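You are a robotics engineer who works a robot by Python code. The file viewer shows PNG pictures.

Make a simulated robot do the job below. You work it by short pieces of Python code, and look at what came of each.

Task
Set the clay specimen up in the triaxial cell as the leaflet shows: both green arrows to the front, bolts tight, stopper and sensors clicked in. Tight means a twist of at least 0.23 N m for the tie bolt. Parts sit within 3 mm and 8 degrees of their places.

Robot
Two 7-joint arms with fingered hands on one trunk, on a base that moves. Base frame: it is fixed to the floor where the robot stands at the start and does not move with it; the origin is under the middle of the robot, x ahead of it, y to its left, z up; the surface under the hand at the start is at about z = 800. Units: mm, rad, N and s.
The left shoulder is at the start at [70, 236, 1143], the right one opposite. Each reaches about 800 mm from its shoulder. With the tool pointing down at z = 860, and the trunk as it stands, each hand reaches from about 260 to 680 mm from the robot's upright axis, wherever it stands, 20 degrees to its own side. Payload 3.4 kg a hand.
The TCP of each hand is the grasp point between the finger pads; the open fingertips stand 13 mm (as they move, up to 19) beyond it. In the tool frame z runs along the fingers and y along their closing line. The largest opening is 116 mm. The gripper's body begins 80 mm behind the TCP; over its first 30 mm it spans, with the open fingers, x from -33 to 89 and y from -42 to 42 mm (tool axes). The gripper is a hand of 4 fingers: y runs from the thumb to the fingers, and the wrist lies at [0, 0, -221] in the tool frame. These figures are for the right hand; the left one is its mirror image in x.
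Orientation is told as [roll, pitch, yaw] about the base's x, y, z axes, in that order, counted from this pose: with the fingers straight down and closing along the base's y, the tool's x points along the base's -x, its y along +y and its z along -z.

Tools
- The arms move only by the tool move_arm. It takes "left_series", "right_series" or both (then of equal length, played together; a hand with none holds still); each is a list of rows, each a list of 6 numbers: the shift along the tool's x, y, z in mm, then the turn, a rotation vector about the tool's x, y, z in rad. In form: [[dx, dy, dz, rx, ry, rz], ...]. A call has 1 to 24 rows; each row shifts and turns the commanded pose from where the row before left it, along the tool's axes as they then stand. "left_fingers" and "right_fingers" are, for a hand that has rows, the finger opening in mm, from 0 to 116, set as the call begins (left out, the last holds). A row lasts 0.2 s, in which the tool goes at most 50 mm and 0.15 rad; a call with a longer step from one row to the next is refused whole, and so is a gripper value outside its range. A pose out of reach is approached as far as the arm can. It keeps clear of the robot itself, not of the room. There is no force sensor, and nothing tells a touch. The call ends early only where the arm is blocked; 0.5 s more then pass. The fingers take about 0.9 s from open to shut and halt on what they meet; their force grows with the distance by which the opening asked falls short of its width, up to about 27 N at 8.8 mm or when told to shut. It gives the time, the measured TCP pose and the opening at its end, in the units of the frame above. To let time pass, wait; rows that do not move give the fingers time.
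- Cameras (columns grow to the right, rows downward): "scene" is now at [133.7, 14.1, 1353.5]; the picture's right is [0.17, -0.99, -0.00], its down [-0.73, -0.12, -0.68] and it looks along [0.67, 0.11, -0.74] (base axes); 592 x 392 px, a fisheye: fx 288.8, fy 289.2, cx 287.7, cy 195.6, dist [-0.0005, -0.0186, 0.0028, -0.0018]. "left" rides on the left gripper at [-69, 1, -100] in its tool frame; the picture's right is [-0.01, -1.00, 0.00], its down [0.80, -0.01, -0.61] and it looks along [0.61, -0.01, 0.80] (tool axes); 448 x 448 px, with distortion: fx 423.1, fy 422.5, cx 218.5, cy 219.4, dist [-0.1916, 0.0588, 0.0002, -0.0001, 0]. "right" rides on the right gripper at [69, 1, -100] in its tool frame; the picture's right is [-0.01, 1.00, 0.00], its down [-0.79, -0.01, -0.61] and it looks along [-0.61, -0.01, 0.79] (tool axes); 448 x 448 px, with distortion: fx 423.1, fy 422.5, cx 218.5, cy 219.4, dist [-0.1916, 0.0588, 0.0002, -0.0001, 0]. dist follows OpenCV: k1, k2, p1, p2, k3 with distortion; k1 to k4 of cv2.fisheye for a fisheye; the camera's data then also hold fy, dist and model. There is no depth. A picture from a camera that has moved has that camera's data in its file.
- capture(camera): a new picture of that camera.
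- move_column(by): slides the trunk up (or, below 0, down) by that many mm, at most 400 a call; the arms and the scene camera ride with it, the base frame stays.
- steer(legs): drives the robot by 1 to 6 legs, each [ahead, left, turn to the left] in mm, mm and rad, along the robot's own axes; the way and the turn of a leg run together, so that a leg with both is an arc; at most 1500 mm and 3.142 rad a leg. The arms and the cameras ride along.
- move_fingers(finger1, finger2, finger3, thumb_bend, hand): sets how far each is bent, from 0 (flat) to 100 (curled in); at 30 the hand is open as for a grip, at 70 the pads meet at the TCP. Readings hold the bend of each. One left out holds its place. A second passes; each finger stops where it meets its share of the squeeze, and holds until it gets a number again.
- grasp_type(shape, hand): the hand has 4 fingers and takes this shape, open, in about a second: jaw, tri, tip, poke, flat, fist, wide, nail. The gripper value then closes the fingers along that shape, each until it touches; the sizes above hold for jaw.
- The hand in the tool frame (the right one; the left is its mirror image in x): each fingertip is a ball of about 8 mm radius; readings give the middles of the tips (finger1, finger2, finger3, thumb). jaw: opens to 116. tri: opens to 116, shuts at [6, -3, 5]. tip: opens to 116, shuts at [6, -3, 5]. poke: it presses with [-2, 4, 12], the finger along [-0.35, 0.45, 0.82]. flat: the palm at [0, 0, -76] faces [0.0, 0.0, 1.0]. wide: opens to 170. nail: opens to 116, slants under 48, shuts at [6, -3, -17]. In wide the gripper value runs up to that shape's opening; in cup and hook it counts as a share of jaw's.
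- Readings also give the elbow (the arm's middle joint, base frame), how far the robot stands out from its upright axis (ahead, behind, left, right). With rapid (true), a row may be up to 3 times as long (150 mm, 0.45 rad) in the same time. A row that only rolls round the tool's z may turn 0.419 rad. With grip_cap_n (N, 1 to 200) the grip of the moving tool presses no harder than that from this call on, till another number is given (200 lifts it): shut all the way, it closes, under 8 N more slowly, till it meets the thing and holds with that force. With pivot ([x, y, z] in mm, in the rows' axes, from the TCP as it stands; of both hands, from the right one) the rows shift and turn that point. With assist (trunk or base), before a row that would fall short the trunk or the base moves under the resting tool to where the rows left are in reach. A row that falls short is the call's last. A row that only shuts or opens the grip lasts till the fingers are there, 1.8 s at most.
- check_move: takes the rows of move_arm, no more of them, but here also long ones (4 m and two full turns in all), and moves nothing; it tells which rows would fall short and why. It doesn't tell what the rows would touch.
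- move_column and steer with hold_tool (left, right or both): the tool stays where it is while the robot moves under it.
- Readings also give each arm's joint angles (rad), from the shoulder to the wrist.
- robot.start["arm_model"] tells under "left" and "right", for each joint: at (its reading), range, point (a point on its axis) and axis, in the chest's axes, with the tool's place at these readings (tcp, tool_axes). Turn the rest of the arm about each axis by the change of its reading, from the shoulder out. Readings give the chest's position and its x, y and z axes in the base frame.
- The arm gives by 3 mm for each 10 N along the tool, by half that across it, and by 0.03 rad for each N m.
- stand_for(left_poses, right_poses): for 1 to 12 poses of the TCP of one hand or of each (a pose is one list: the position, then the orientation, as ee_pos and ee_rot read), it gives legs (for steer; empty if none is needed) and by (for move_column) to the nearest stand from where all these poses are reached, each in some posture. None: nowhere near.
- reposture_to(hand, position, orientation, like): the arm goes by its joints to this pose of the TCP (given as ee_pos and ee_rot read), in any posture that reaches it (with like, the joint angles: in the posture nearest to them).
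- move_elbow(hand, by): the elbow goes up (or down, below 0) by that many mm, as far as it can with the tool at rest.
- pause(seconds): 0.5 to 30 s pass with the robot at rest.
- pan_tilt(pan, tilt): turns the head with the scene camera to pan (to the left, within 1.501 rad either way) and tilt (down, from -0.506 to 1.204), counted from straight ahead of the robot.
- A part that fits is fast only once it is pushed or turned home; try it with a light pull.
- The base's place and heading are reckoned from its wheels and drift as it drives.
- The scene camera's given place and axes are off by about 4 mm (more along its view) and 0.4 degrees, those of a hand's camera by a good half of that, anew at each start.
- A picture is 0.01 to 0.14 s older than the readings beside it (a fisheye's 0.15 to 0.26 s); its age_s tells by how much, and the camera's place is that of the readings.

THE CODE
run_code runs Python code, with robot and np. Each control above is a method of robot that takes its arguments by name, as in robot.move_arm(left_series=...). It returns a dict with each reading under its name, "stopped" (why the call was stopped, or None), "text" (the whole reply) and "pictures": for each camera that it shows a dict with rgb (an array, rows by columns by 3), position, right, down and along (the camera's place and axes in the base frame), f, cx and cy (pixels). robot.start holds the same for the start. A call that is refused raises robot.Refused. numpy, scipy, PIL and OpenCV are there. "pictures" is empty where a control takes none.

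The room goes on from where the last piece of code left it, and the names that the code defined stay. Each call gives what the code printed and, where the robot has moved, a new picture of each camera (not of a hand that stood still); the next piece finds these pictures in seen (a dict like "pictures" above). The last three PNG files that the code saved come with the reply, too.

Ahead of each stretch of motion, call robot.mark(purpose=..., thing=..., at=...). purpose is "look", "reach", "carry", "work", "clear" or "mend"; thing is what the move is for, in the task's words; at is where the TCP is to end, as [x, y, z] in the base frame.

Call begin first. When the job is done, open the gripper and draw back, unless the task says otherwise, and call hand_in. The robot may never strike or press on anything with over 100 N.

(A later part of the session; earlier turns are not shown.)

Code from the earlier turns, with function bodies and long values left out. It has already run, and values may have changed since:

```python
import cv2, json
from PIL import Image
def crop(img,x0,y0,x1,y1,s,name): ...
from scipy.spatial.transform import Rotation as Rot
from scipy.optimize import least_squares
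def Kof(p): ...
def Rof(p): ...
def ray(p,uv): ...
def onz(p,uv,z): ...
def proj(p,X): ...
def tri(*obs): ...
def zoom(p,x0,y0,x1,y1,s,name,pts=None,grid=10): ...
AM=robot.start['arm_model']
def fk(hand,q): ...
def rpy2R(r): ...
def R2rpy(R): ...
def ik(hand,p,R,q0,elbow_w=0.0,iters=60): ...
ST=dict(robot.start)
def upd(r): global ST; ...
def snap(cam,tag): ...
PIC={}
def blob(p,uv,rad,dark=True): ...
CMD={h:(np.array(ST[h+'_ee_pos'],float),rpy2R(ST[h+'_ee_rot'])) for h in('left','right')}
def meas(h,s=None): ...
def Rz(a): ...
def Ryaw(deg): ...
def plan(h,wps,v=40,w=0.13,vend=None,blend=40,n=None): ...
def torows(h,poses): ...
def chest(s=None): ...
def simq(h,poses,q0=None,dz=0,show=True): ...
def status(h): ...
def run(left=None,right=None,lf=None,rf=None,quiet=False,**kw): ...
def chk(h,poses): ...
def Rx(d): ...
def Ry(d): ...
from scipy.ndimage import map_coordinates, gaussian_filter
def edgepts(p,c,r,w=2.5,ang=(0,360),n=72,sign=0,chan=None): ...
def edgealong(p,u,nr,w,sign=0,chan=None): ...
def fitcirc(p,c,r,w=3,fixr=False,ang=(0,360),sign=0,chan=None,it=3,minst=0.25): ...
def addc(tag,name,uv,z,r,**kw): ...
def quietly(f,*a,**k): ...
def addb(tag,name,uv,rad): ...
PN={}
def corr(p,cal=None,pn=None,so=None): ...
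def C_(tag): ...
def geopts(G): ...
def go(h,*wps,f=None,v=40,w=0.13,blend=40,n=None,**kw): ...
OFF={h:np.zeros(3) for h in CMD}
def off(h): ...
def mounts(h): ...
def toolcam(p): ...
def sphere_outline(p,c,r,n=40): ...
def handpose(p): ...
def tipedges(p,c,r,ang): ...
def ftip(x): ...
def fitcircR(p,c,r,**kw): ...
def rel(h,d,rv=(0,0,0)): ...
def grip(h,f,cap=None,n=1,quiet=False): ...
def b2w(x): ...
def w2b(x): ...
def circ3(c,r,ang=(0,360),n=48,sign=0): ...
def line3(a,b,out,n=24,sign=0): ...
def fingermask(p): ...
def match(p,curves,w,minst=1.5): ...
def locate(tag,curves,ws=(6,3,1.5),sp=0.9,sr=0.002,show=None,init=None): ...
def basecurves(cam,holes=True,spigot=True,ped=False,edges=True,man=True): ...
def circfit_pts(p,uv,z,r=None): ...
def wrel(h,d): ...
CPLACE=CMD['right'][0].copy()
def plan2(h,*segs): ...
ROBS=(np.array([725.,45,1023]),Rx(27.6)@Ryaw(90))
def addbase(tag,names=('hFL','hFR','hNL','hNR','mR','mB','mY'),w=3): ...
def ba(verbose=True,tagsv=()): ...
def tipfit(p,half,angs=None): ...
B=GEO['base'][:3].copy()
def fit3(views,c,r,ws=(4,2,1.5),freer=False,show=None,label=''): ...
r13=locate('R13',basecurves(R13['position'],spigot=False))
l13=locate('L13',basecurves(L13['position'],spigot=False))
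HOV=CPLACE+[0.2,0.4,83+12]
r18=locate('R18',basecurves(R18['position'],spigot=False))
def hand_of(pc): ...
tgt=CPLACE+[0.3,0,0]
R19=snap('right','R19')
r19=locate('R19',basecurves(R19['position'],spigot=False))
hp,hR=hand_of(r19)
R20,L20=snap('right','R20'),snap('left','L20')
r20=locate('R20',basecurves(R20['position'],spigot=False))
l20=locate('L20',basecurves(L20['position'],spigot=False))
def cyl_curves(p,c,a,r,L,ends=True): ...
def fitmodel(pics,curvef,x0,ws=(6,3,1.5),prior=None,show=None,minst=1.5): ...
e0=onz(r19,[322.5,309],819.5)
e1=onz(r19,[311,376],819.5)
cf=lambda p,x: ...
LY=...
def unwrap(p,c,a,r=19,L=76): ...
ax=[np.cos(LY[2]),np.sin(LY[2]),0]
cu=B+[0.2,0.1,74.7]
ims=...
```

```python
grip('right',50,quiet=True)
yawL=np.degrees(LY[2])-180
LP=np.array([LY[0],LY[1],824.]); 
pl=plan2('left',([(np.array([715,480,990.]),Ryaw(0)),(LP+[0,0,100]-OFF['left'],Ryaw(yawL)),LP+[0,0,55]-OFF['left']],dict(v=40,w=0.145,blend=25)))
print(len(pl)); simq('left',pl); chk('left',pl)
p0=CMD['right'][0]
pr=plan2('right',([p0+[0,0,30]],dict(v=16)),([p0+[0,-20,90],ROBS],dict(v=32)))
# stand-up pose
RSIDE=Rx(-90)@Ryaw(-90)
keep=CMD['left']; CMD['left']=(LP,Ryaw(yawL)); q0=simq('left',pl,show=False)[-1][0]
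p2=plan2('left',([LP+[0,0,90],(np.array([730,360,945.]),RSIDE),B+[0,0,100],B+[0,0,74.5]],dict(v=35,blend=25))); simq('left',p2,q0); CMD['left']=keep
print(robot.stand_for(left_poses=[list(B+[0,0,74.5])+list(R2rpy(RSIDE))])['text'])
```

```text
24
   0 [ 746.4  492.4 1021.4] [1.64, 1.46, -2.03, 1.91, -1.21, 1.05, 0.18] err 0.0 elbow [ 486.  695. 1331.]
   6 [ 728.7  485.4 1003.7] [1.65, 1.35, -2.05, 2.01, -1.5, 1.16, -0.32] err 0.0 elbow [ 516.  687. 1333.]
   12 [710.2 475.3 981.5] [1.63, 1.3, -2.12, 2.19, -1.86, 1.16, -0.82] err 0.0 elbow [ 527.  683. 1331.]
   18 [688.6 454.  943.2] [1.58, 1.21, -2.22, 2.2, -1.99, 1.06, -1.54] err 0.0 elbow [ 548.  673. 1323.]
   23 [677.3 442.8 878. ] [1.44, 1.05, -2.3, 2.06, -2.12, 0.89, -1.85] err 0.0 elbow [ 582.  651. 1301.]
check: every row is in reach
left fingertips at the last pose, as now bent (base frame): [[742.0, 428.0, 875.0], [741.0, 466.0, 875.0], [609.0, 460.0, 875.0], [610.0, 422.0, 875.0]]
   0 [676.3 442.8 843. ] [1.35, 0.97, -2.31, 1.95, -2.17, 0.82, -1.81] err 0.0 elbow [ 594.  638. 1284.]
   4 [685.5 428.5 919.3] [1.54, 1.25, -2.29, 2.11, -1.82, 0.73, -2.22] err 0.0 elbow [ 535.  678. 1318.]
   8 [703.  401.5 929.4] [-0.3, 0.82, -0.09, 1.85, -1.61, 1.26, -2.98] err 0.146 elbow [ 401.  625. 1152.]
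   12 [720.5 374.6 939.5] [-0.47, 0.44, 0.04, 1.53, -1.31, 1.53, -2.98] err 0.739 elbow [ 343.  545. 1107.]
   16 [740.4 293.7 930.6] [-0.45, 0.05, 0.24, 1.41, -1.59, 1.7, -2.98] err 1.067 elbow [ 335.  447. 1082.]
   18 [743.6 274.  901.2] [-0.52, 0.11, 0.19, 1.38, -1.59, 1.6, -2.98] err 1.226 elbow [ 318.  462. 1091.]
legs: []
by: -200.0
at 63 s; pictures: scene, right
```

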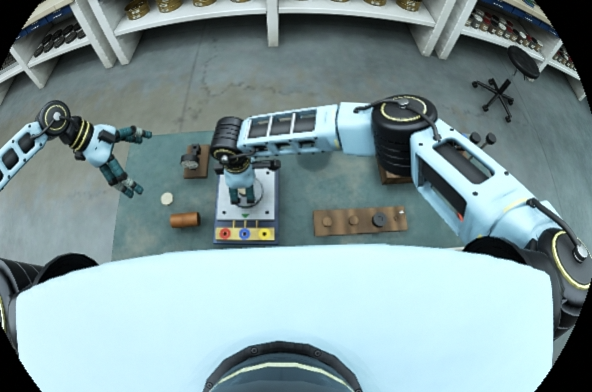

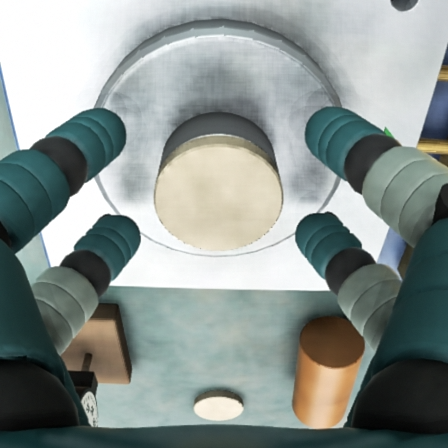

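```python
rng=np.random.default_rng(0)
def allik(h,p,R,n=60,dz=0):
    c,C=chest(); c=c+[0,0,dz]; lo,hi=np.array(AM[h]['range']).T; out=[]
    for i in range(n):
        q,e=ik(h,C.T@(np.array(p)-c),C.T@R,lo+(hi-lo)*rng.random(7),iters=50)
        if e<1e-3: out.append((min((q-lo).min(),(hi-q).min()),q,c+C@fk(h,q)[2][3]))
    return sorted(out,key=lambda a:-a[0])
for az in (0,25,50):
    R=Rz(np.radians(az))@RSIDE; sol=allik('left',B+[0,0,74.5],R,n=50); print('az',az,len(sol),'wrist',B+[0,0,74.5]-221*R[:,2])
    for m,q,el in sol[:7]: print('   %.2f'%m,q.round(2).tolist(),el.round())
```

```text
az 0 28 wrist [743.6 495.  901.2]
   0.73 [0.53, 0.6, -1.36, 0.9, -0.17, 1.28, 2.27] [ 556.  556. 1134.]
   0.66 [0.77, 0.59, -1.9, 0.9, 0.29, 1.29, 2.07] [ 592.  553. 1160.]
   0.60 [0.36, 0.54, -0.98, 0.9, -0.51, 1.32, 2.4] [ 532.  545. 1115.]
   0.51 [0.18, 0.34, -0.38, 0.9, 2.07, -1.49, -0.57] [ 502.  505. 1087.]
   0.49 [0.26, 0.46, -0.7, 0.9, 2.38, -1.39, -0.66] [ 516.  530. 1101.]
   0.49 [0.23, 0.42, -0.59, 0.9, -0.87, 1.42, 2.52] [ 511.  523. 1096.]
   0.45 [0.15, 0.26, -0.21, 0.9, 1.91, -1.56, -0.54] [ 498.  489. 1082.]
az 25 32 wrist [650.2 474.3 901.2]
   1.12 [0.36, 0.79, -1.41, 1.3, 0.36, 0.89, 1.83] [ 510.  599. 1142.]
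   1.05 [0.23, 0.76, -1.19, 1.3, 0.16, 0.86, 1.95] [ 489.  594. 1131.]
   0.98 [0.48, 0.79, -1.59, 1.3, 0.52, 0.92, 1.75] [ 527.  599. 1151.]
   0.97 [0.14, 0.73, -1.04, 1.3, 0.01, 0.86, 2.03] [ 475.  589. 1123.]
   0.93 [0.51, 0.79, -1.64, 1.3, 0.56, 0.93, 1.73] [ 532.  599. 1153.]
   0.67 [-0.22, 0.26, -0.16, 1.3, 2.11, -1.11, -0.58] [ 400.  493. 1075.]
   0.62 [-0.2, 0.35, -0.27, 1.3, 2.24, -1.05, -0.63] [ 406.  512. 1080.]
az 50 33 wrist [574.3 416.1 901.2]
   1.02 [-0.02, 0.71, -1.09, 1.5, 0.77, 0.73, 1.28] [ 440.  585. 1116.]
   1.02 [0.17, 0.76, -1.36, 1.5, 1.01, 0.84, 1.16] [ 473.  594. 1127.]
   0.93 [-0.22, 0.59, -0.76, 1.5, 0.35, 0.63, 1.53] [ 398.  562. 1103.]
   0.87 [-0.28, 0.53, -0.65, 1.5, 0.18, 0.62, 1.65] [ 384.  550. 1099.]
   0.66 [0.55, 0.75, -1.9, 1.5, 1.38, 1.07, 1.05] [ 537.  591. 1149.]
   0.47 [0.68, 0.7, -2.09, 1.5, -1.65, -1.17, -2.11] [ 561.  582. 1157.]
   0.45 [-0.47, 0.05, -0.08, 1.5, -0.92, 0.79, 2.32] [ 330.  438. 1083.]
at 63 s; pictures: none, as the robot has not moved
```

```python
robot.mark(purpose='mend',thing='clay specimen',at=[676,443,824])
run(left=pl,right=pr,lf=62,rf=116)
R21,L21=snap('right','R21'),snap('left','L21')
r21=locate('R21',basecurves(R21['position'],spigot=False))
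q=toolcam(L21)
cf=lambda p,x: cyl_curves(p,np.array([x[0],x[1],x[3]]),[np.cos(x[2]),np.sin(x[2]),0],19,76)
LT=fitmodel([q],cf,[0,0,0,59.5],ws=(10,5,2,1.5),prior=[10,10,0.2,3],show='a.png')
print(fitcirc(r21,B+[0,0,36.4],19,w=2)[0]-B)
```

```text
left t 69.2 pos [676.7 444.7 879.9] rpy [-0.002, 0.005, -1.523] off [-0.6  1.9  1.9] [0.005, 0.002, 0.0] gap 62.1 
   q [1.309, 1.1, -2.155, 2.068, -2.159, 0.955, -1.885] elbow [568.1, 653.0, 1288.7] chest [360.6, 188.5, 1343.8] 
   tips [[-19.2, 39.7, 5.0], [18.9, 39.0, 5.1], [19.2, -38.4, 4.7], [-19.3, -38.8, 4.9]] [49.0, 49.0, 49.0, 49.0] 
right t 69.2 pos [ 723.7   42.  1025. ] rpy [-0.003, -0.485, 1.574] off [-1.3 -3.   2. ] [0.003, -0.003, 0.002] gap 116.0 
   q [1.239, 1.204, -1.639, 2.182, -1.585, 0.935, 0.878] elbow [539.4, -296.4, 1302.1] chest [360.6, 188.5, 1343.8] 
   tips [[18.9, 66.5, 5.2], [-19.1, 65.8, 5.1], [-19.2, -66.0, 4.8], [18.7, -65.8, 4.5]] [30.0, 30.0, 30.0, 28.0] 
R21 located: pn [-0.1, -0.24, 1.02] [-0.6 -0.  -0.8] inliers 192 / 194 rms 0.20
fit [-0.928, 0.475, -0.004, 60.977] med 0.10 [72]
[ 0.3 -0.2 36.4]
at 69 s; pictures: scene, right, left, a.png
```

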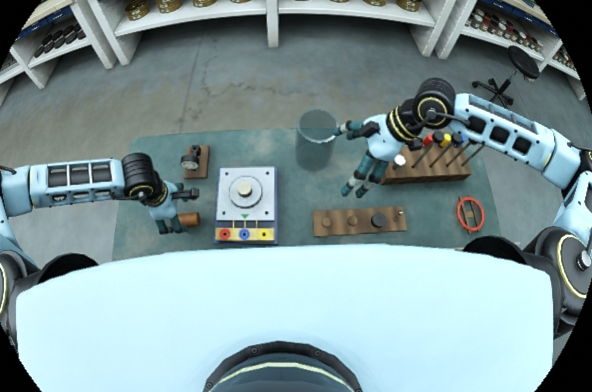

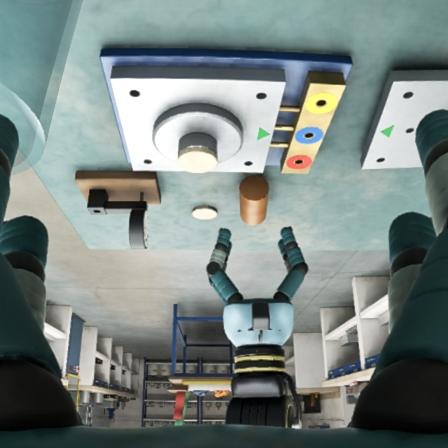

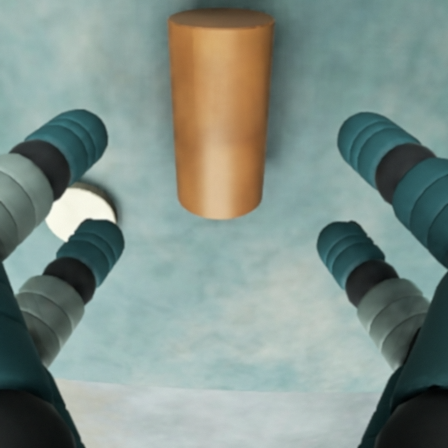

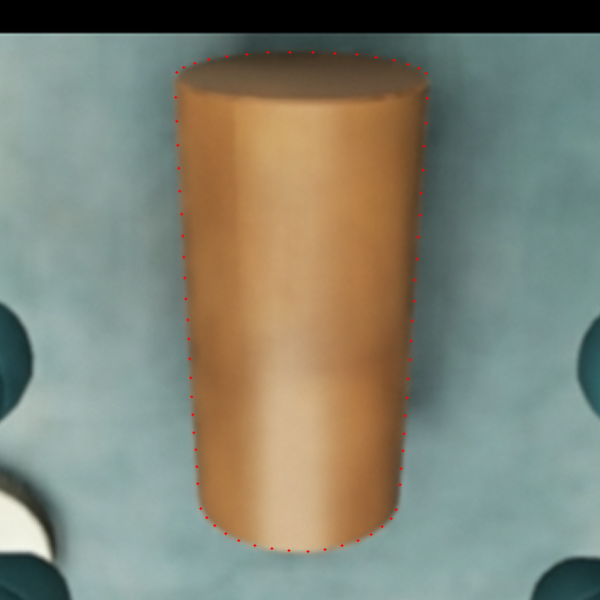

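```python
run(left=[rel('left',[-1,0.4,20]),rel('left',[-1,0.4,44]),rel('left',[-1,0.4,56.5])],quiet=True)
grip('left',0,cap=5)
L22=snap('left','L22')
assert 30<ST['left_finger_gap']<42
p0=CMD['left'][0]
run(left=plan2('left',([p0+[0,0,14]],dict(v=8)),([p0+[0,0,120]],dict(v=32))))
L23=snap('left','L23')
for pp in (L22,L23): LT=fitmodel([toolcam(pp)],cf,[0,0,0,4.5],ws=(8,4,2,1.5),prior=[3,3,0.05,3],show='a.png')
RS=Rz(np.radians(35))@RSIDE; c,C=chest()
HP=B+[0,0,74.5+35]-RS[:,2]*25
qt,e=ik('left',C.T@(HP-c),C.T@RS,[0.45,0.85,-1.6,1.45,-2.35,-0.9,-1.55]); print(qt.round(2).tolist(),e)
q0=np.array(ST['left_joint angles'])
for t in np.linspace(0,1,8):
    p,R,pts,_=fk('left',q0+(qt-q0)*t); print(c+C@p,(C@R)[:,2].round(2).tolist(),'wrist',c+C@pts[5],'elbow',c+C@pts[3])
```

```text
left t 71.9 pos [676.6 441.9 822.6] rpy [-0.002, 0.005, -1.523] off [-1.1  0.1  1.1] [0.005, 0.002, 0.0] gap 32.0 
   q [1.175, 0.974, -2.161, 1.881, -2.22, 0.836, -1.847] elbow [587.1, 636.4, 1261.1] chest [361.0, 188.5, 1343.8] 
   tips [[-18.6, 26.2, 5.1], [19.3, 24.9, 5.5], [19.0, -23.9, 5.2], [-18.9, -24.8, 5.1]] [58.0, 58.0, 59.0, 59.0] 
left t 74.1 pos [676.1 441.8 941.8] rpy [-0.002, 0.003, -1.523] off [-1.6  0.   0.3] [0.003, 0.002, 0.0] gap 32.1 
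   q [1.466, 1.229, -2.133, 2.248, -2.053, 1.101, -1.937] elbow [545.2, 669.7, 1316.0] chest [361.9, 187.7, 1342.2] 
   tips [[-19.2, 24.9, 4.4], [19.3, 24.9, 5.5], [19.0, -23.9, 5.2], [-18.9, -24.8, 5.1]] [58.0, 58.0, 59.0, 59.0] 
fit [-0.202, 0.948, -0.01, 3.683] med 0.16 [71]
fit [-0.134, 0.796, -0.009, 3.664] med 0.22 [71]
[0.41, 0.97, -1.59, 1.6, -2.34, -0.85, -1.69] 4.463275236543299e-05
[674.3 441.1 944. ] [0.0, 0.0, -1.0] wrist [ 674.1  440.2 1165.4] elbow [ 543.9  671.5 1315.5]
[698.4 398.2 919.1] [0.09, -0.21, -0.97] wrist [ 678.6  444.3 1134.7] elbow [ 549.   666.6 1298.2]
[719.1 358.3 904.4] [0.18, -0.41, -0.9] wrist [ 679.   448.3 1102.6] elbow [ 550.9  661.4 1279.1]
[735.  324.5 899. ] [0.27, -0.58, -0.77] wrist [ 674.7  452.4 1069.4] elbow [ 549.1  655.9 1258.6]
[745.1 299.7 901.6] [0.36, -0.71, -0.6] wrist [ 665.3  457.  1035.5] elbow [ 543.5  650.1 1237.6]
[748.2 285.9 910.1] [0.44, -0.8, -0.41] wrist [ 650.4  462.2 1001.5] elbow [ 533.8  644.1 1216.7]
[743.3 284.1 922.4] [0.51, -0.83, -0.21] wrist [629.5 468.4 968.2] elbow [ 520.1  637.9 1196.8]
[729.2 294.5 936.2] [0.57, -0.82, -0.0] wrist [602.2 475.8 936.2] elbow [ 502.4  631.4 1178.7]
at 74 s; pictures: scene, left, a.png
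```

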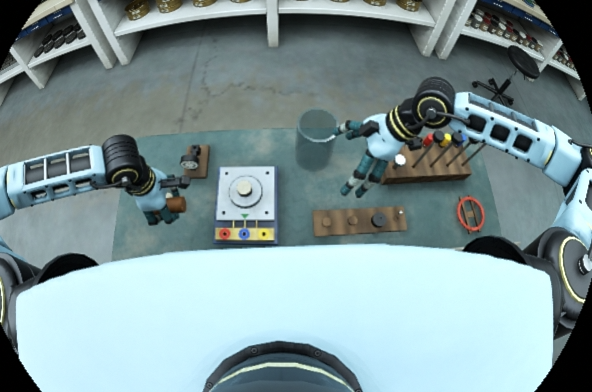

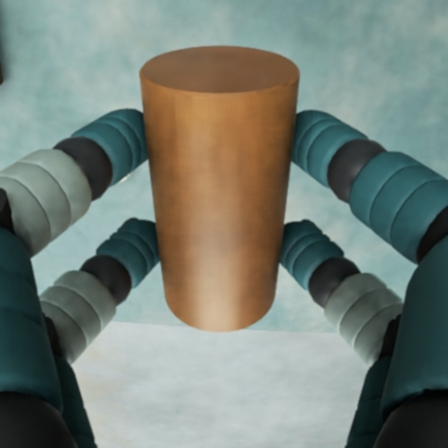

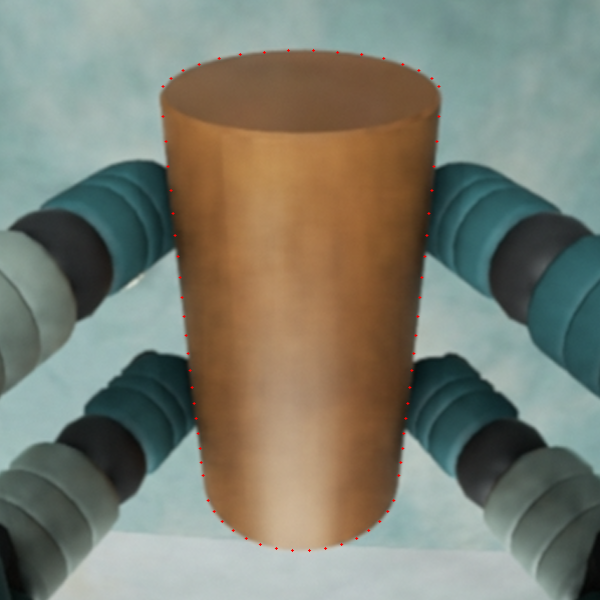

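```python
HP=B+[0,0,74.5+80]-RS[:,2]*50
qt,e=ik('left',C.T@(HP-c),C.T@RS,[0.6,1.1,-1.65,1.8,-2.3,-0.8,-1.7]); print(qt.round(2).tolist(),e)
zmin=1e9
for t in np.linspace(0,1,8):
    p,R,pts,_=fk('left',q0+(qt-q0)*t); print(c+C@p,end=' '); zmin=min(zmin,(c+C@p)[2])
assert zmin>915 and e<1e-3
r=upd(robot.reposture_to(hand='left',position=[float(a) for a in HP],orientation=[float(a) for a in R2rpy(RS)],like=[float(a) for a in qt]))
CMD['left']=(HP,RS); print(); status('left')
S24,R24,L24=snap('scene','S24'),snap('right','R24'),snap('left','L24')
```

```text
[0.51, 1.15, -1.69, 1.82, -2.27, -0.85, -1.74] 9.224377895630884e-05
[674.3 441.1 944. ] [689.3 397.8 923.5] [703.  359.5 914.3] [714.5 329.1 915.1] [722.7 308.5 924.2] [726.4 299.1 939.7] [724.2 301.4 959.3] [714.9 315.  981.3] Traceback (most recent call last):
  File "code48", line 7, in <module>
    assert zmin>915 and e<1e-3
           ^^^^^^^^^^^^^^^^^^^
AssertionError
at 74 s; pictures: none, as the robot has not moved
```

```python
r=upd(robot.reposture_to(hand='left',position=[float(a) for a in HP],orientation=[float(a) for a in R2rpy(RS)],like=[float(a) for a in qt]))
CMD['left']=(HP,RS); print(); status('left')
S24,R24,L24=snap('scene','S24'),snap('right','R24'),snap('left','L24')
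LT=fitmodel([toolcam(L24)],cf,[0,0,0,4.5],ws=(8,4,2,1.5),prior=[3,3,0.05,3],show='a.png')
```

```text
Traceback (most recent call last):
  File "code49", line 2, in <module>
    r=upd(robot.reposture_to(hand='left',position=[float(a) for a in HP],orientation=[float(a) for a in R2rpy(RS)],like=[float(a) for a in qt]))
          ~~~~~~~~~~~~~~~~~~^^^^^^^^^^^^^^^^^^^^^^^^^^^^^^^^^^^^^^^^^^^^^^^^^^^^^^^^^^^^^^^^^^^^^^^^^^^^^^^^^^^^^^^^^^^^^^^^^^^^^^^^^^^^^^^^^^^
Refused: it found no way there; nothing moved
at 74 s; pictures: scene
```

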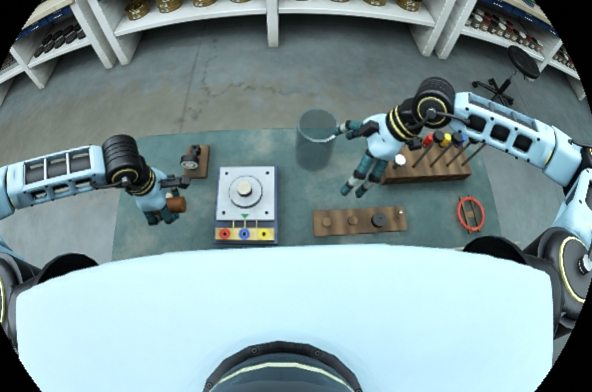

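```python
def jpath(h,qt,n,pT,RT,lift=0):
    c,C=chest(); q0=np.array(ST[h+'_joint angles']); out=[]
    p0,R0_,_,_=fk(h,q0); p1,R1_,_,_=fk(h,qt); d0=CMD[h][0]-(c+C@p0); d1=pT-(c+C@p1)
    e0=Rot.from_matrix(CMD[h][1]@(C@R0_).T).as_rotvec(); e1=Rot.from_matrix(RT@(C@R1_).T).as_rotvec()
    w=np.ones(n); w[0]=0.6; w[-1]=0.5
    for t in np.cumsum(w)/w.sum():
        p,R,_,_=fk(h,q0+(qt-q0)*t); out.append((c+C@p+d0*(1-t)+d1*t+[0,0,lift*np.sin(np.pi*t)],Rot.from_rotvec(e0*(1-t)+e1*t).as_matrix()@C@R))
    return out
ps=jpath('left',qt,14,HP,RS); print(np.abs(np.array(torows('left',ps))).max(0).round(2).tolist()); chk('left',ps)
simq('left',ps)
for az in (0,20,35,50):
    R=Rz(np.radians(az))@RSIDE
    for z in (74.5,150): print(az,z,robot.stand_for(left_poses=[[float(a) for a in list(B+[0,0,z])+list(R2rpy(R))]])['text'].replace('\n',' '))
print(R2rpy(RS),np.abs(rpy2R(R2rpy(RS))-RS).max())
```

```text
[22.72, 5.99, 12.01, 0.04, 0.12, 0.03]
check: every row is in reach
left fingertips at the last pose, as now bent (base frame): [[736.0, 326.0, 1001.0], [736.0, 326.0, 963.0], [696.0, 298.0, 963.0], [696.0, 298.0, 1001.0]]
   0 [682.4 427.5 933.8] [1.43, 1.22, -2.13, 2.21, -2.05, 1.0, -1.94] err 0.0 elbow [ 547.  670. 1312.]
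   3 [704.5 362.7 912.9] [1.28, 1.19, -2.1, 2.11, -2.1, 0.53, -1.87] err 0.0 elbow [ 548.  666. 1293.]
   6 [721.  317.2 917.8] [1.06, 1.17, -1.99, 2.02, -2.23, 0.09, -1.74] err 0.0 elbow [ 539.  664. 1269.]
   9 [727.4 298.9 941.3] [0.73, 1.17, -1.77, 1.92, -2.26, -0.32, -1.76] err 0.0 elbow [ 516.  663. 1241.]
   12 [718.3 310.3 975.2] [0.59, 1.15, -1.76, 1.83, -2.24, -0.78, -1.76] err 0.0 elbow [ 503.  661. 1226.]
   13 [714.9 315.  981.2] [0.57, 1.15, -1.76, 1.82, -2.24, -0.86, -1.76] err 0.0 elbow [ 501.  660. 1223.]
0 74.5 legs: [] by: -100.0
0 150 legs: [] by: -100.0
20 74.5 legs: [] by: -100.0
20 150 legs: [] by: 0.0
35 74.5 legs: [] by: -100.0
35 150 legs: [] by: 0.0
50 74.5 legs: [] by: 0.0
50 150 legs: [] by: 0.0
[-1.  -1.6  0. ] 2.7755575615628914e-16
at 74 s; pictures: scene
```

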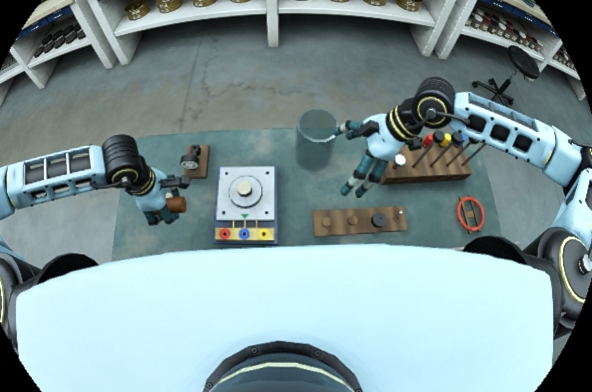

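```python
RS=Rz(np.radians(40))@RSIDE; HP=B+[0,0,74.5+70]-RS[:,2]*40
qt,e=ik('left',C.T@(HP-c),C.T@RS,qt); print(qt.round(2).tolist(),e)
ps=jpath('left',qt,14,HP,RS,lift=30)
FIN=B+[0,0,74.5]-RS@np.array([-0.1,0.8,3.7])-OFF['left']
keep=CMD['left']; CMD['left']=ps[-1]; p2=plan2('left',([FIN+[0,0,45],FIN+[0,0,14]],dict(v=20,blend=18))); CMD['left']=keep
r=robot.check_move(left_series=torows('left',ps+p2+[(FIN,RS),(FIN-RS[:,2]*60,RS)])); print(len(ps+p2),r['text'][:300])
assert 'every row is in reach' in r['text']
run(left=ps+p2)
S24,R24,L24=snap('scene','S24'),snap('right','R24'),snap('left','L24')
LT=fitmodel([toolcam(L24)],cf,[0,0,0,4.5],ws=(8,4,2,1.5),prior=[3,3,0.05,3])
zoom(R24,140,110,300,290,6,'a.png')
```

```text
[0.43, 1.09, -1.65, 1.81, -2.14, -0.85, -1.89] 5.074240011125974e-05
19 every row is in reach
left fingertips at the last pose, as now bent (base frame): [[723.0, 336.0, 920.0], [723.0, 336.0, 882.0], [686.0, 304.0, 881.0], [686.0, 304.0, 919.0]]
left t 78.4 pos [739.3 276.6 914. ] rpy [0.439, -1.567, -1.32] off [-2.3  0.3 -0.1] [0.004, 0.001, -0.008] gap 32.1 
   q [0.344, 0.86, -1.534, 1.52, -2.253, -0.845, -1.794] elbow [498.1, 611.8, 1156.4] chest [360.0, 188.0, 1341.6] 
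   tips [[-19.2, 24.9, 4.4], [19.3, 24.9, 5.5], [19.0, -23.9, 5.2], [-18.9, -24.8, 5.1]] [58.0, 58.0, 59.0, 59.0] 
fit [0.003, 0.753, -0.013, 3.494] med 0.25 [69]
at 78 s; pictures: scene, left, a.png
```

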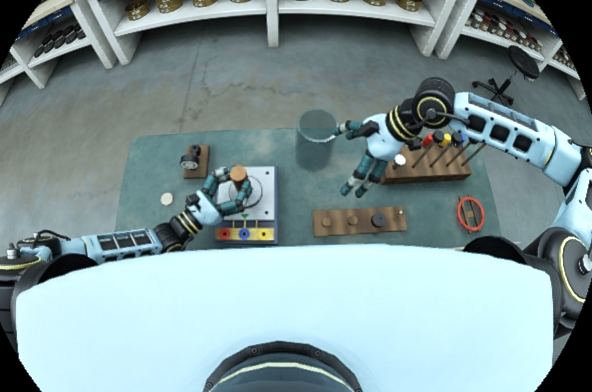

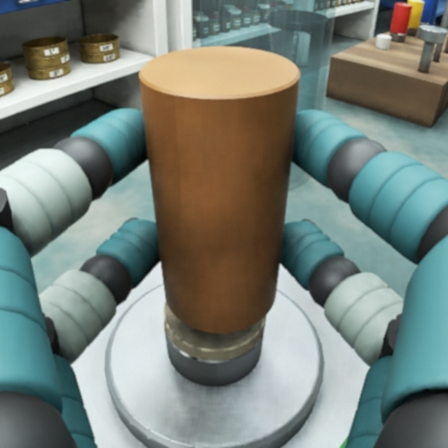

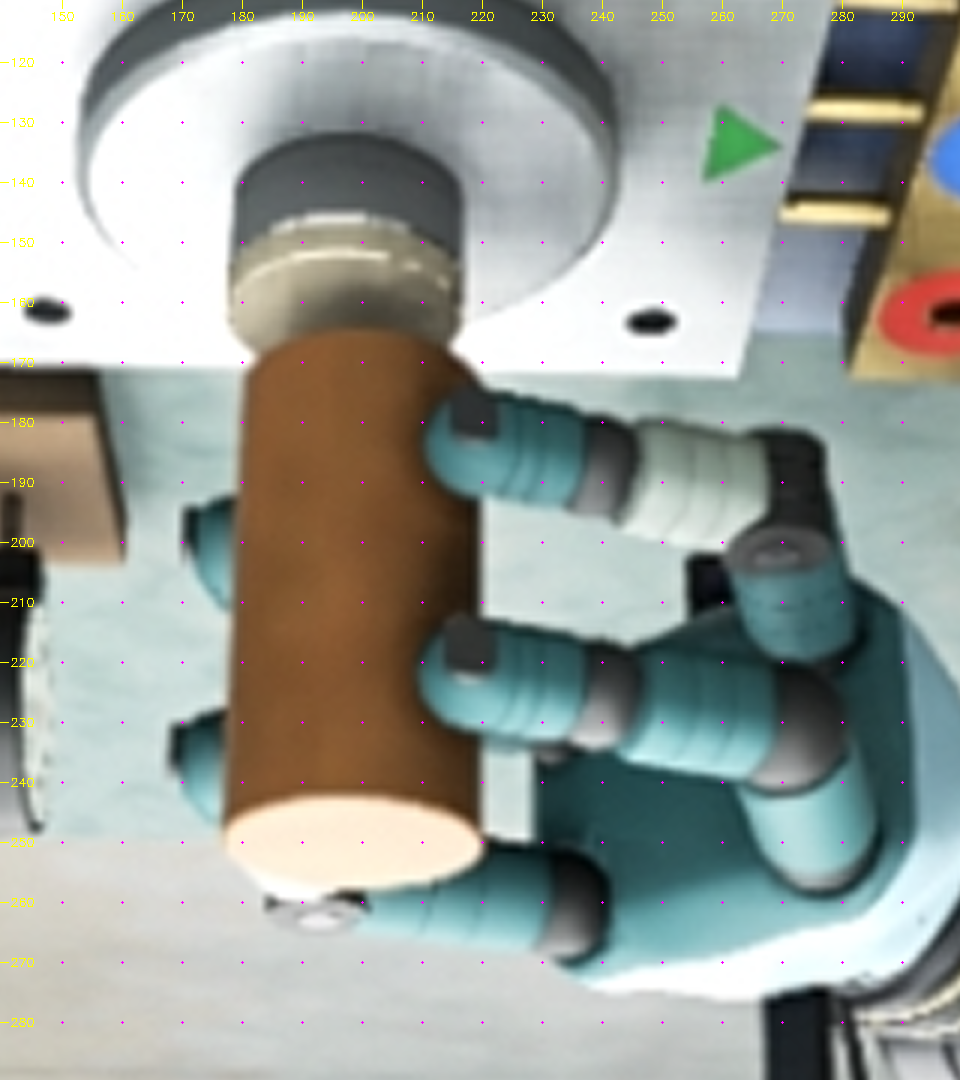

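```python
r24=locate('R24',basecurves(R24['position'],spigot=False))
def stackcurves(cam,items):
    v=np.array(cam)-B; az=np.degrees(np.arctan2(v[1],v[0]))
    return [circ3(B+[0,0,z],r,(az-h,az+h),n=24,sign=0) for z,r,h in items]
l24=locate('L24',stackcurves(L24['position'],[(10,19,60),(29.2,19,60),(10,42.5,100)]),ws=(5,3,2),show='b.png')
cf3=lambda p,x: cyl_curves(p,x[:3],[x[3],x[4],1],19,76.3)
X=fitmodel([r24,l24],cf3,np.r_[B+[-1,0,88],0,0],ws=(6,3,1.5),prior=[5,5,5,0.05,0.05],show='a.png')
foot=X[:3]-38.15*np.array([X[3],X[4],1]); print('foot',foot-B,'lean',X[3:].round(4).tolist())
```

```text
R24 located: pn [-0.03, 0.1, 0.67] [-0.5  0.1 -0.6] inliers 179 / 184 rms 0.19
L24 located: pn [1.58, -3.99, 3.16] [28.8 23.6  0.1] inliers 53 / 60 rms 0.27
fit [740.668, 274.875, 914.239, 0.007, -0.004] med 0.29 [61, 47]
foot [-3.1  1.  49.3] lean [0.0065, -0.0035]
at 78 s; pictures: b.png, a.png
```

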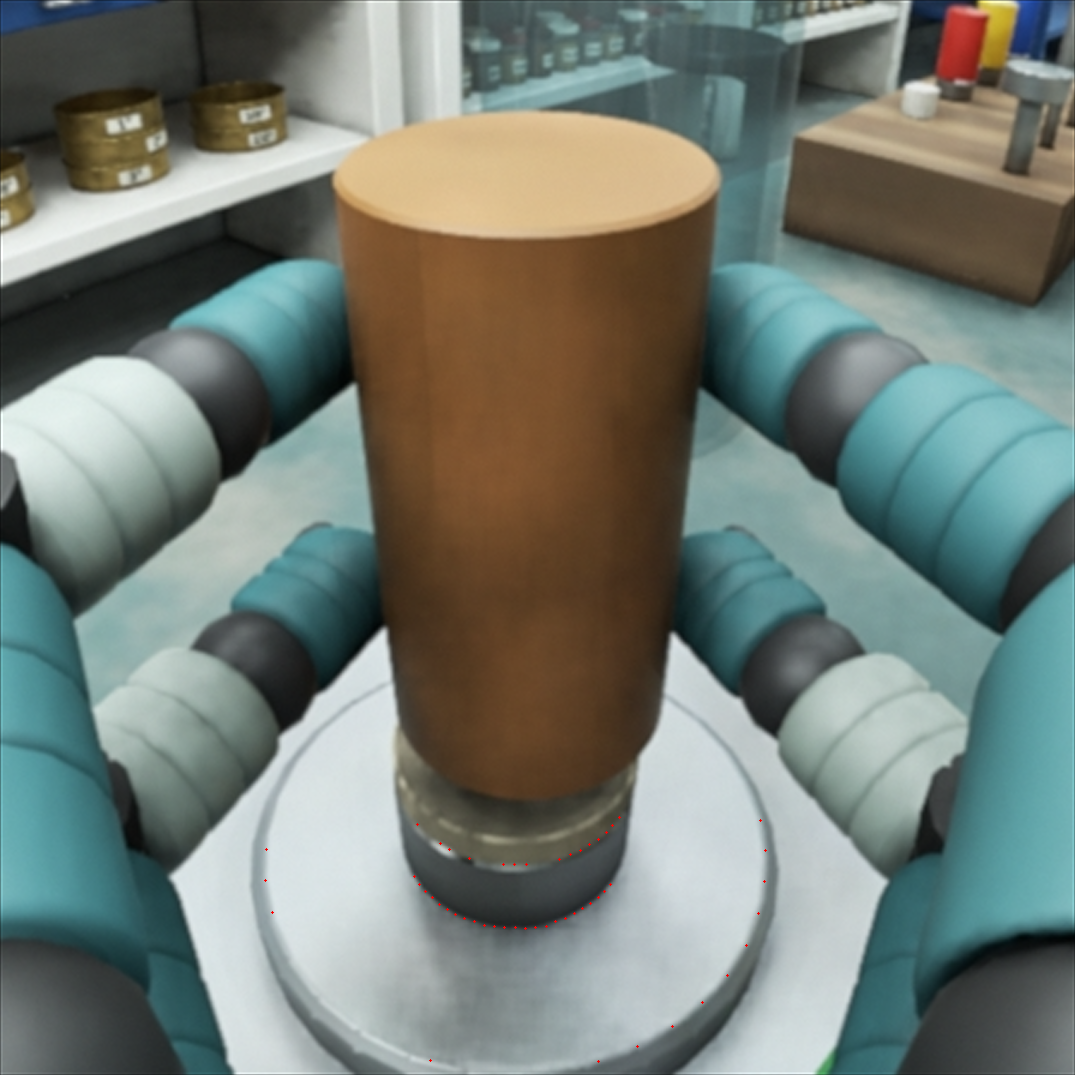

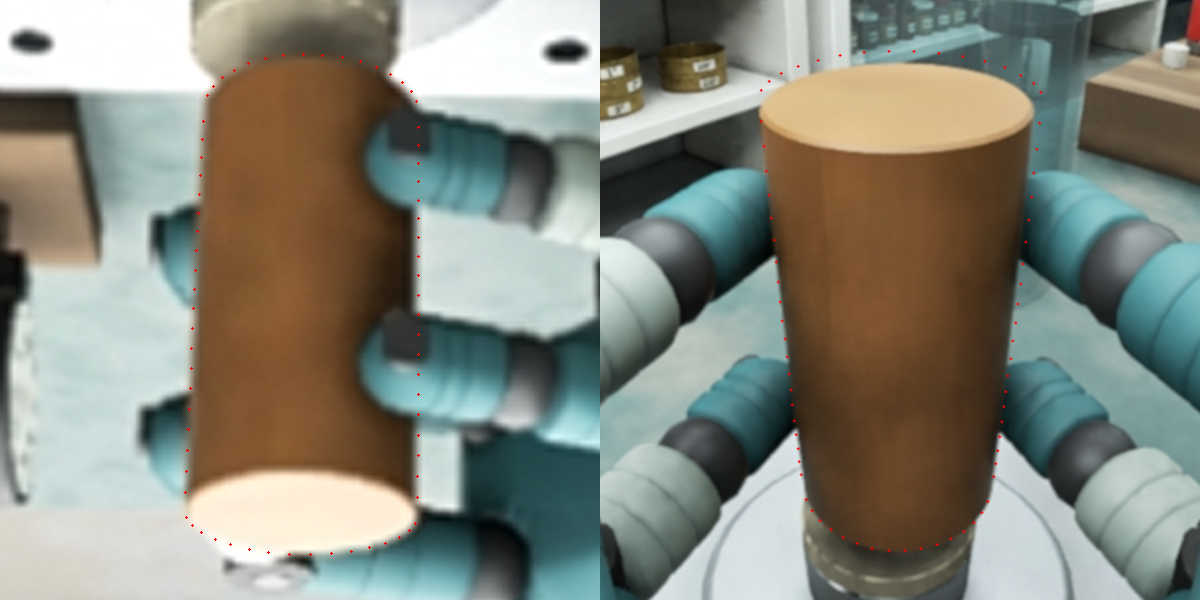

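```python
def rob(e): return np.sign(e)*np.sqrt(np.log1p(e*e))
def locate(tag,curves,ws=(6,3,1.5),sp=0.8,sr=0.002,show=None,init=None,quiet=False):
    p=PIC[tag]; x=np.zeros(6) if init is None else init
    for w in ws:
        X,U,N=match(corr(p,pn=x),curves,w)
        f=lambda x: np.r_[0.6*rob(((proj(corr(p,pn=x),X)-U)*N).sum(1)/(0.2*w+0.1)),x[:3]/sp,x[3:]/sr]
        s=least_squares(f,x,x_scale=[1,1,1,.002,.002,.002]); x=s.x
    PN[tag]=x; e=((proj(C_(tag),X)-U)*N).sum(1); inl=abs(e)<0.6
    if not quiet: print(tag,'located: pn',x[:3].round(2).tolist(),x[3:]*1000,'inliers',inl.sum(),'/',len(e),'rms %.2f'%np.sqrt((e[inl]**2).mean()))
    if show: zoom(p,0,0,448,448,2.4,show,pts=np.vstack([proj(C_(tag),c[0]) for c in curves]),grid=0)
    return C_(tag)
r24=locate('R24',basecurves(R24['position'],spigot=False))
l24=locate('L24',stackcurves(L24['position'],[(10,19,60),(29.2,19,60),(8.5,44.3,100)]),ws=(4,3,2),show='b.png')
X=fitmodel([r24,l24],cf3,np.r_[B+[-2,0,88],0,0],ws=(6,3,1.5),prior=[5,5,5,0.05,0.05],show='a.png')
foot=X[:3]-38.15*np.array([X[3],X[4],1]); print('foot',foot-B,'lean',X[3:].round(4).tolist())
```

```text
R24 located: pn [0.02, 0.07, 0.42] [-0.   0.1 -0.5] inliers 179 / 184 rms 0.20
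L24 located: pn [-0.83, -0.48, -0.41] [ 0.5  0.7 -0.6] inliers 31 / 49 rms 0.32
fit [740.744, 275.627, 913.826, 0.012, 0.004] med 0.31 [63, 57]
foot [-3.3  1.5 48.9] lean [0.0124, 0.0038]
at 78 s; pictures: b.png, a.png
```

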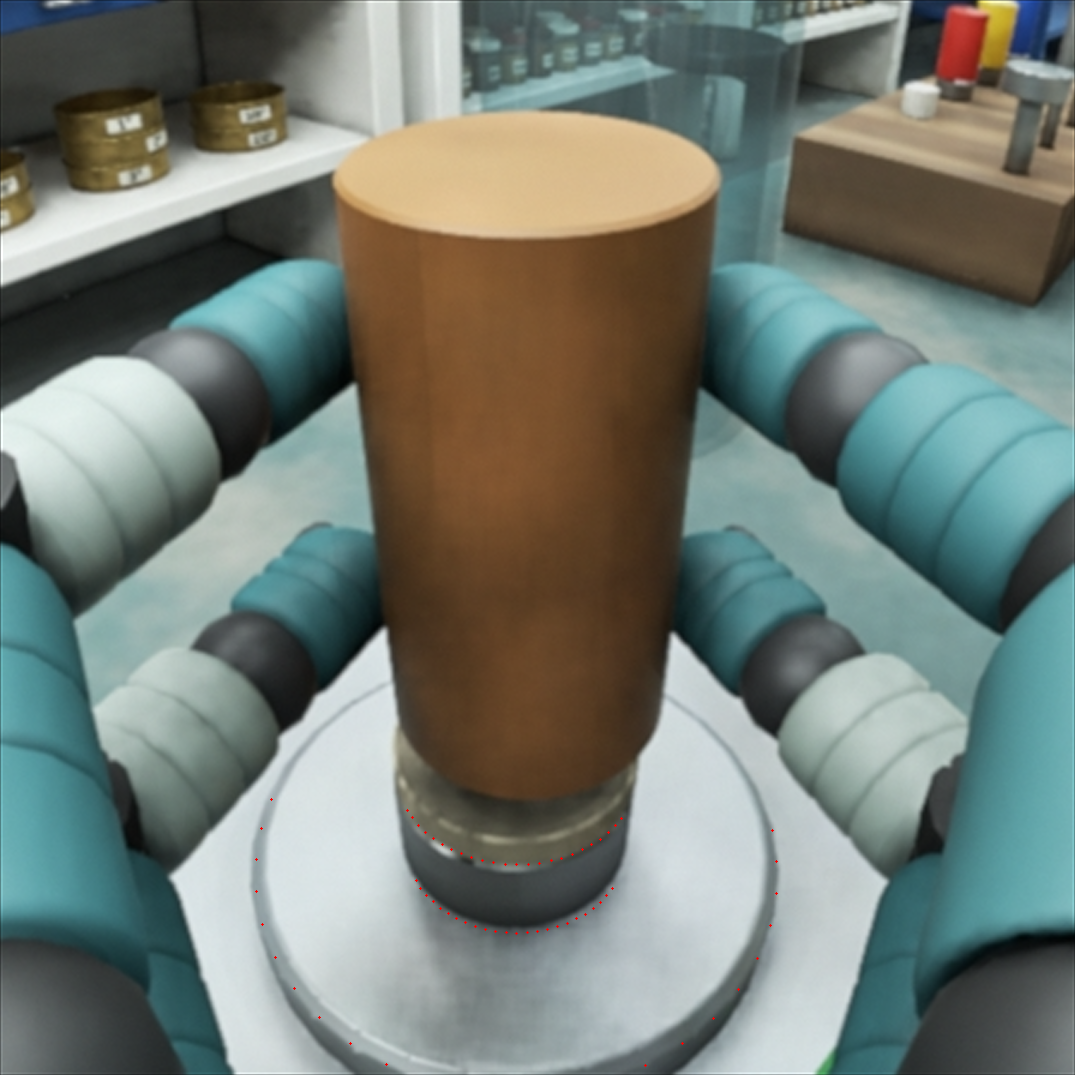

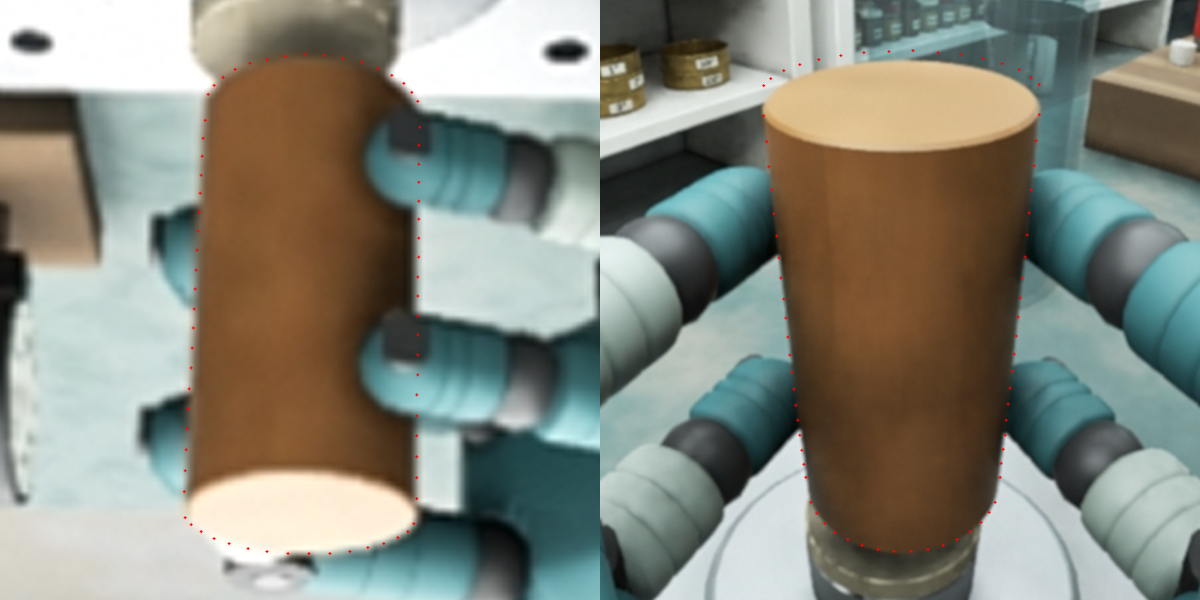

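```python
run(left=[wrel('left',[2,-0.8,-4]),wrel('left',[3.2,-1.2,-8]),wrel('left',[3.2,-1.2,-9.5])],quiet=True)
R25,L25=snap('right','R25'),snap('left','L25')
r25=locate('R25',basecurves(R25['position'],spigot=False))
X=fitmodel([r25],cf3,np.r_[B+[0,0,77.7],0.01,0],ws=(3,1.5),prior=[5,1,2,0.05,0.005])
foot=X[:3]-38.15*np.array([X[3],X[4],1]); print('foot',foot-B,'lean',X[3:].round(4).tolist())
zoom(R25,165,125,235,195,12,'a.png'); zoom(L25,145,270,295,400,7,'b.png')
```

```text
R25 located: pn [-0.01, -0.08, 0.66] [-0.2 -0.1 -0.6] inliers 171 / 180 rms 0.21
fit [744.267, 270.494, 904.907, 0.008, -0.0] med 0.26 [62]
foot [ 0.4 -3.5 40. ] lean [0.0079, -0.0001]
at 79 s; pictures: scene, left, a.png, b.png
```

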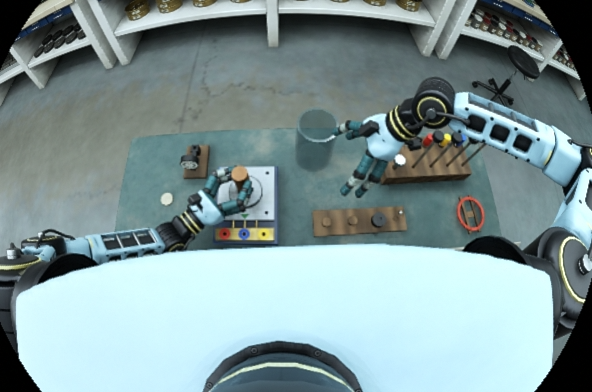

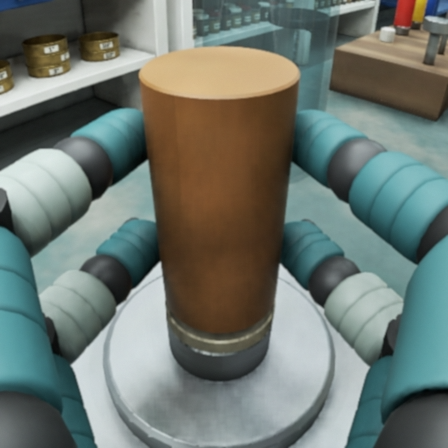

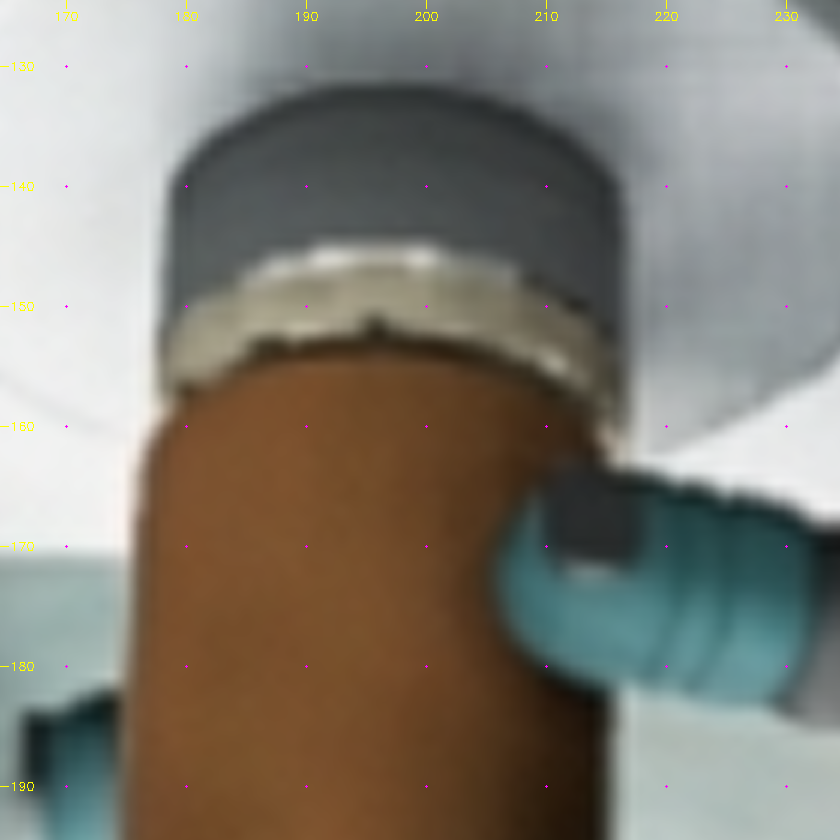

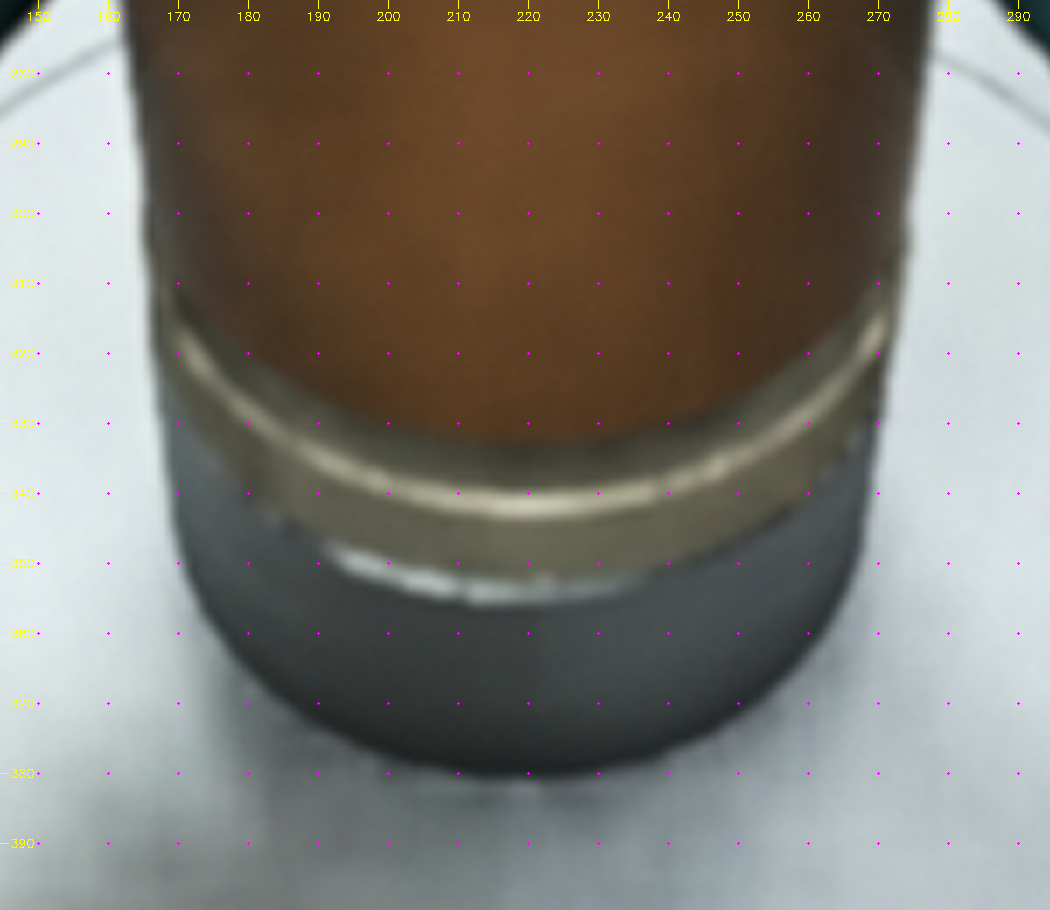

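```python
run(left=[wrel('left',[-0.5,0.8,-2.2]),wrel('left',[-0.5,0.8,-3.9])],quiet=True)
R26,L26=snap('right','R26'),snap('left','L26')
zoom(R26,165,125,235,195,12,'a.png'); zoom(L26,145,270,295,400,7,'b.png')
```

```text
at 80 s; pictures: scene, left, a.png, b.png
```

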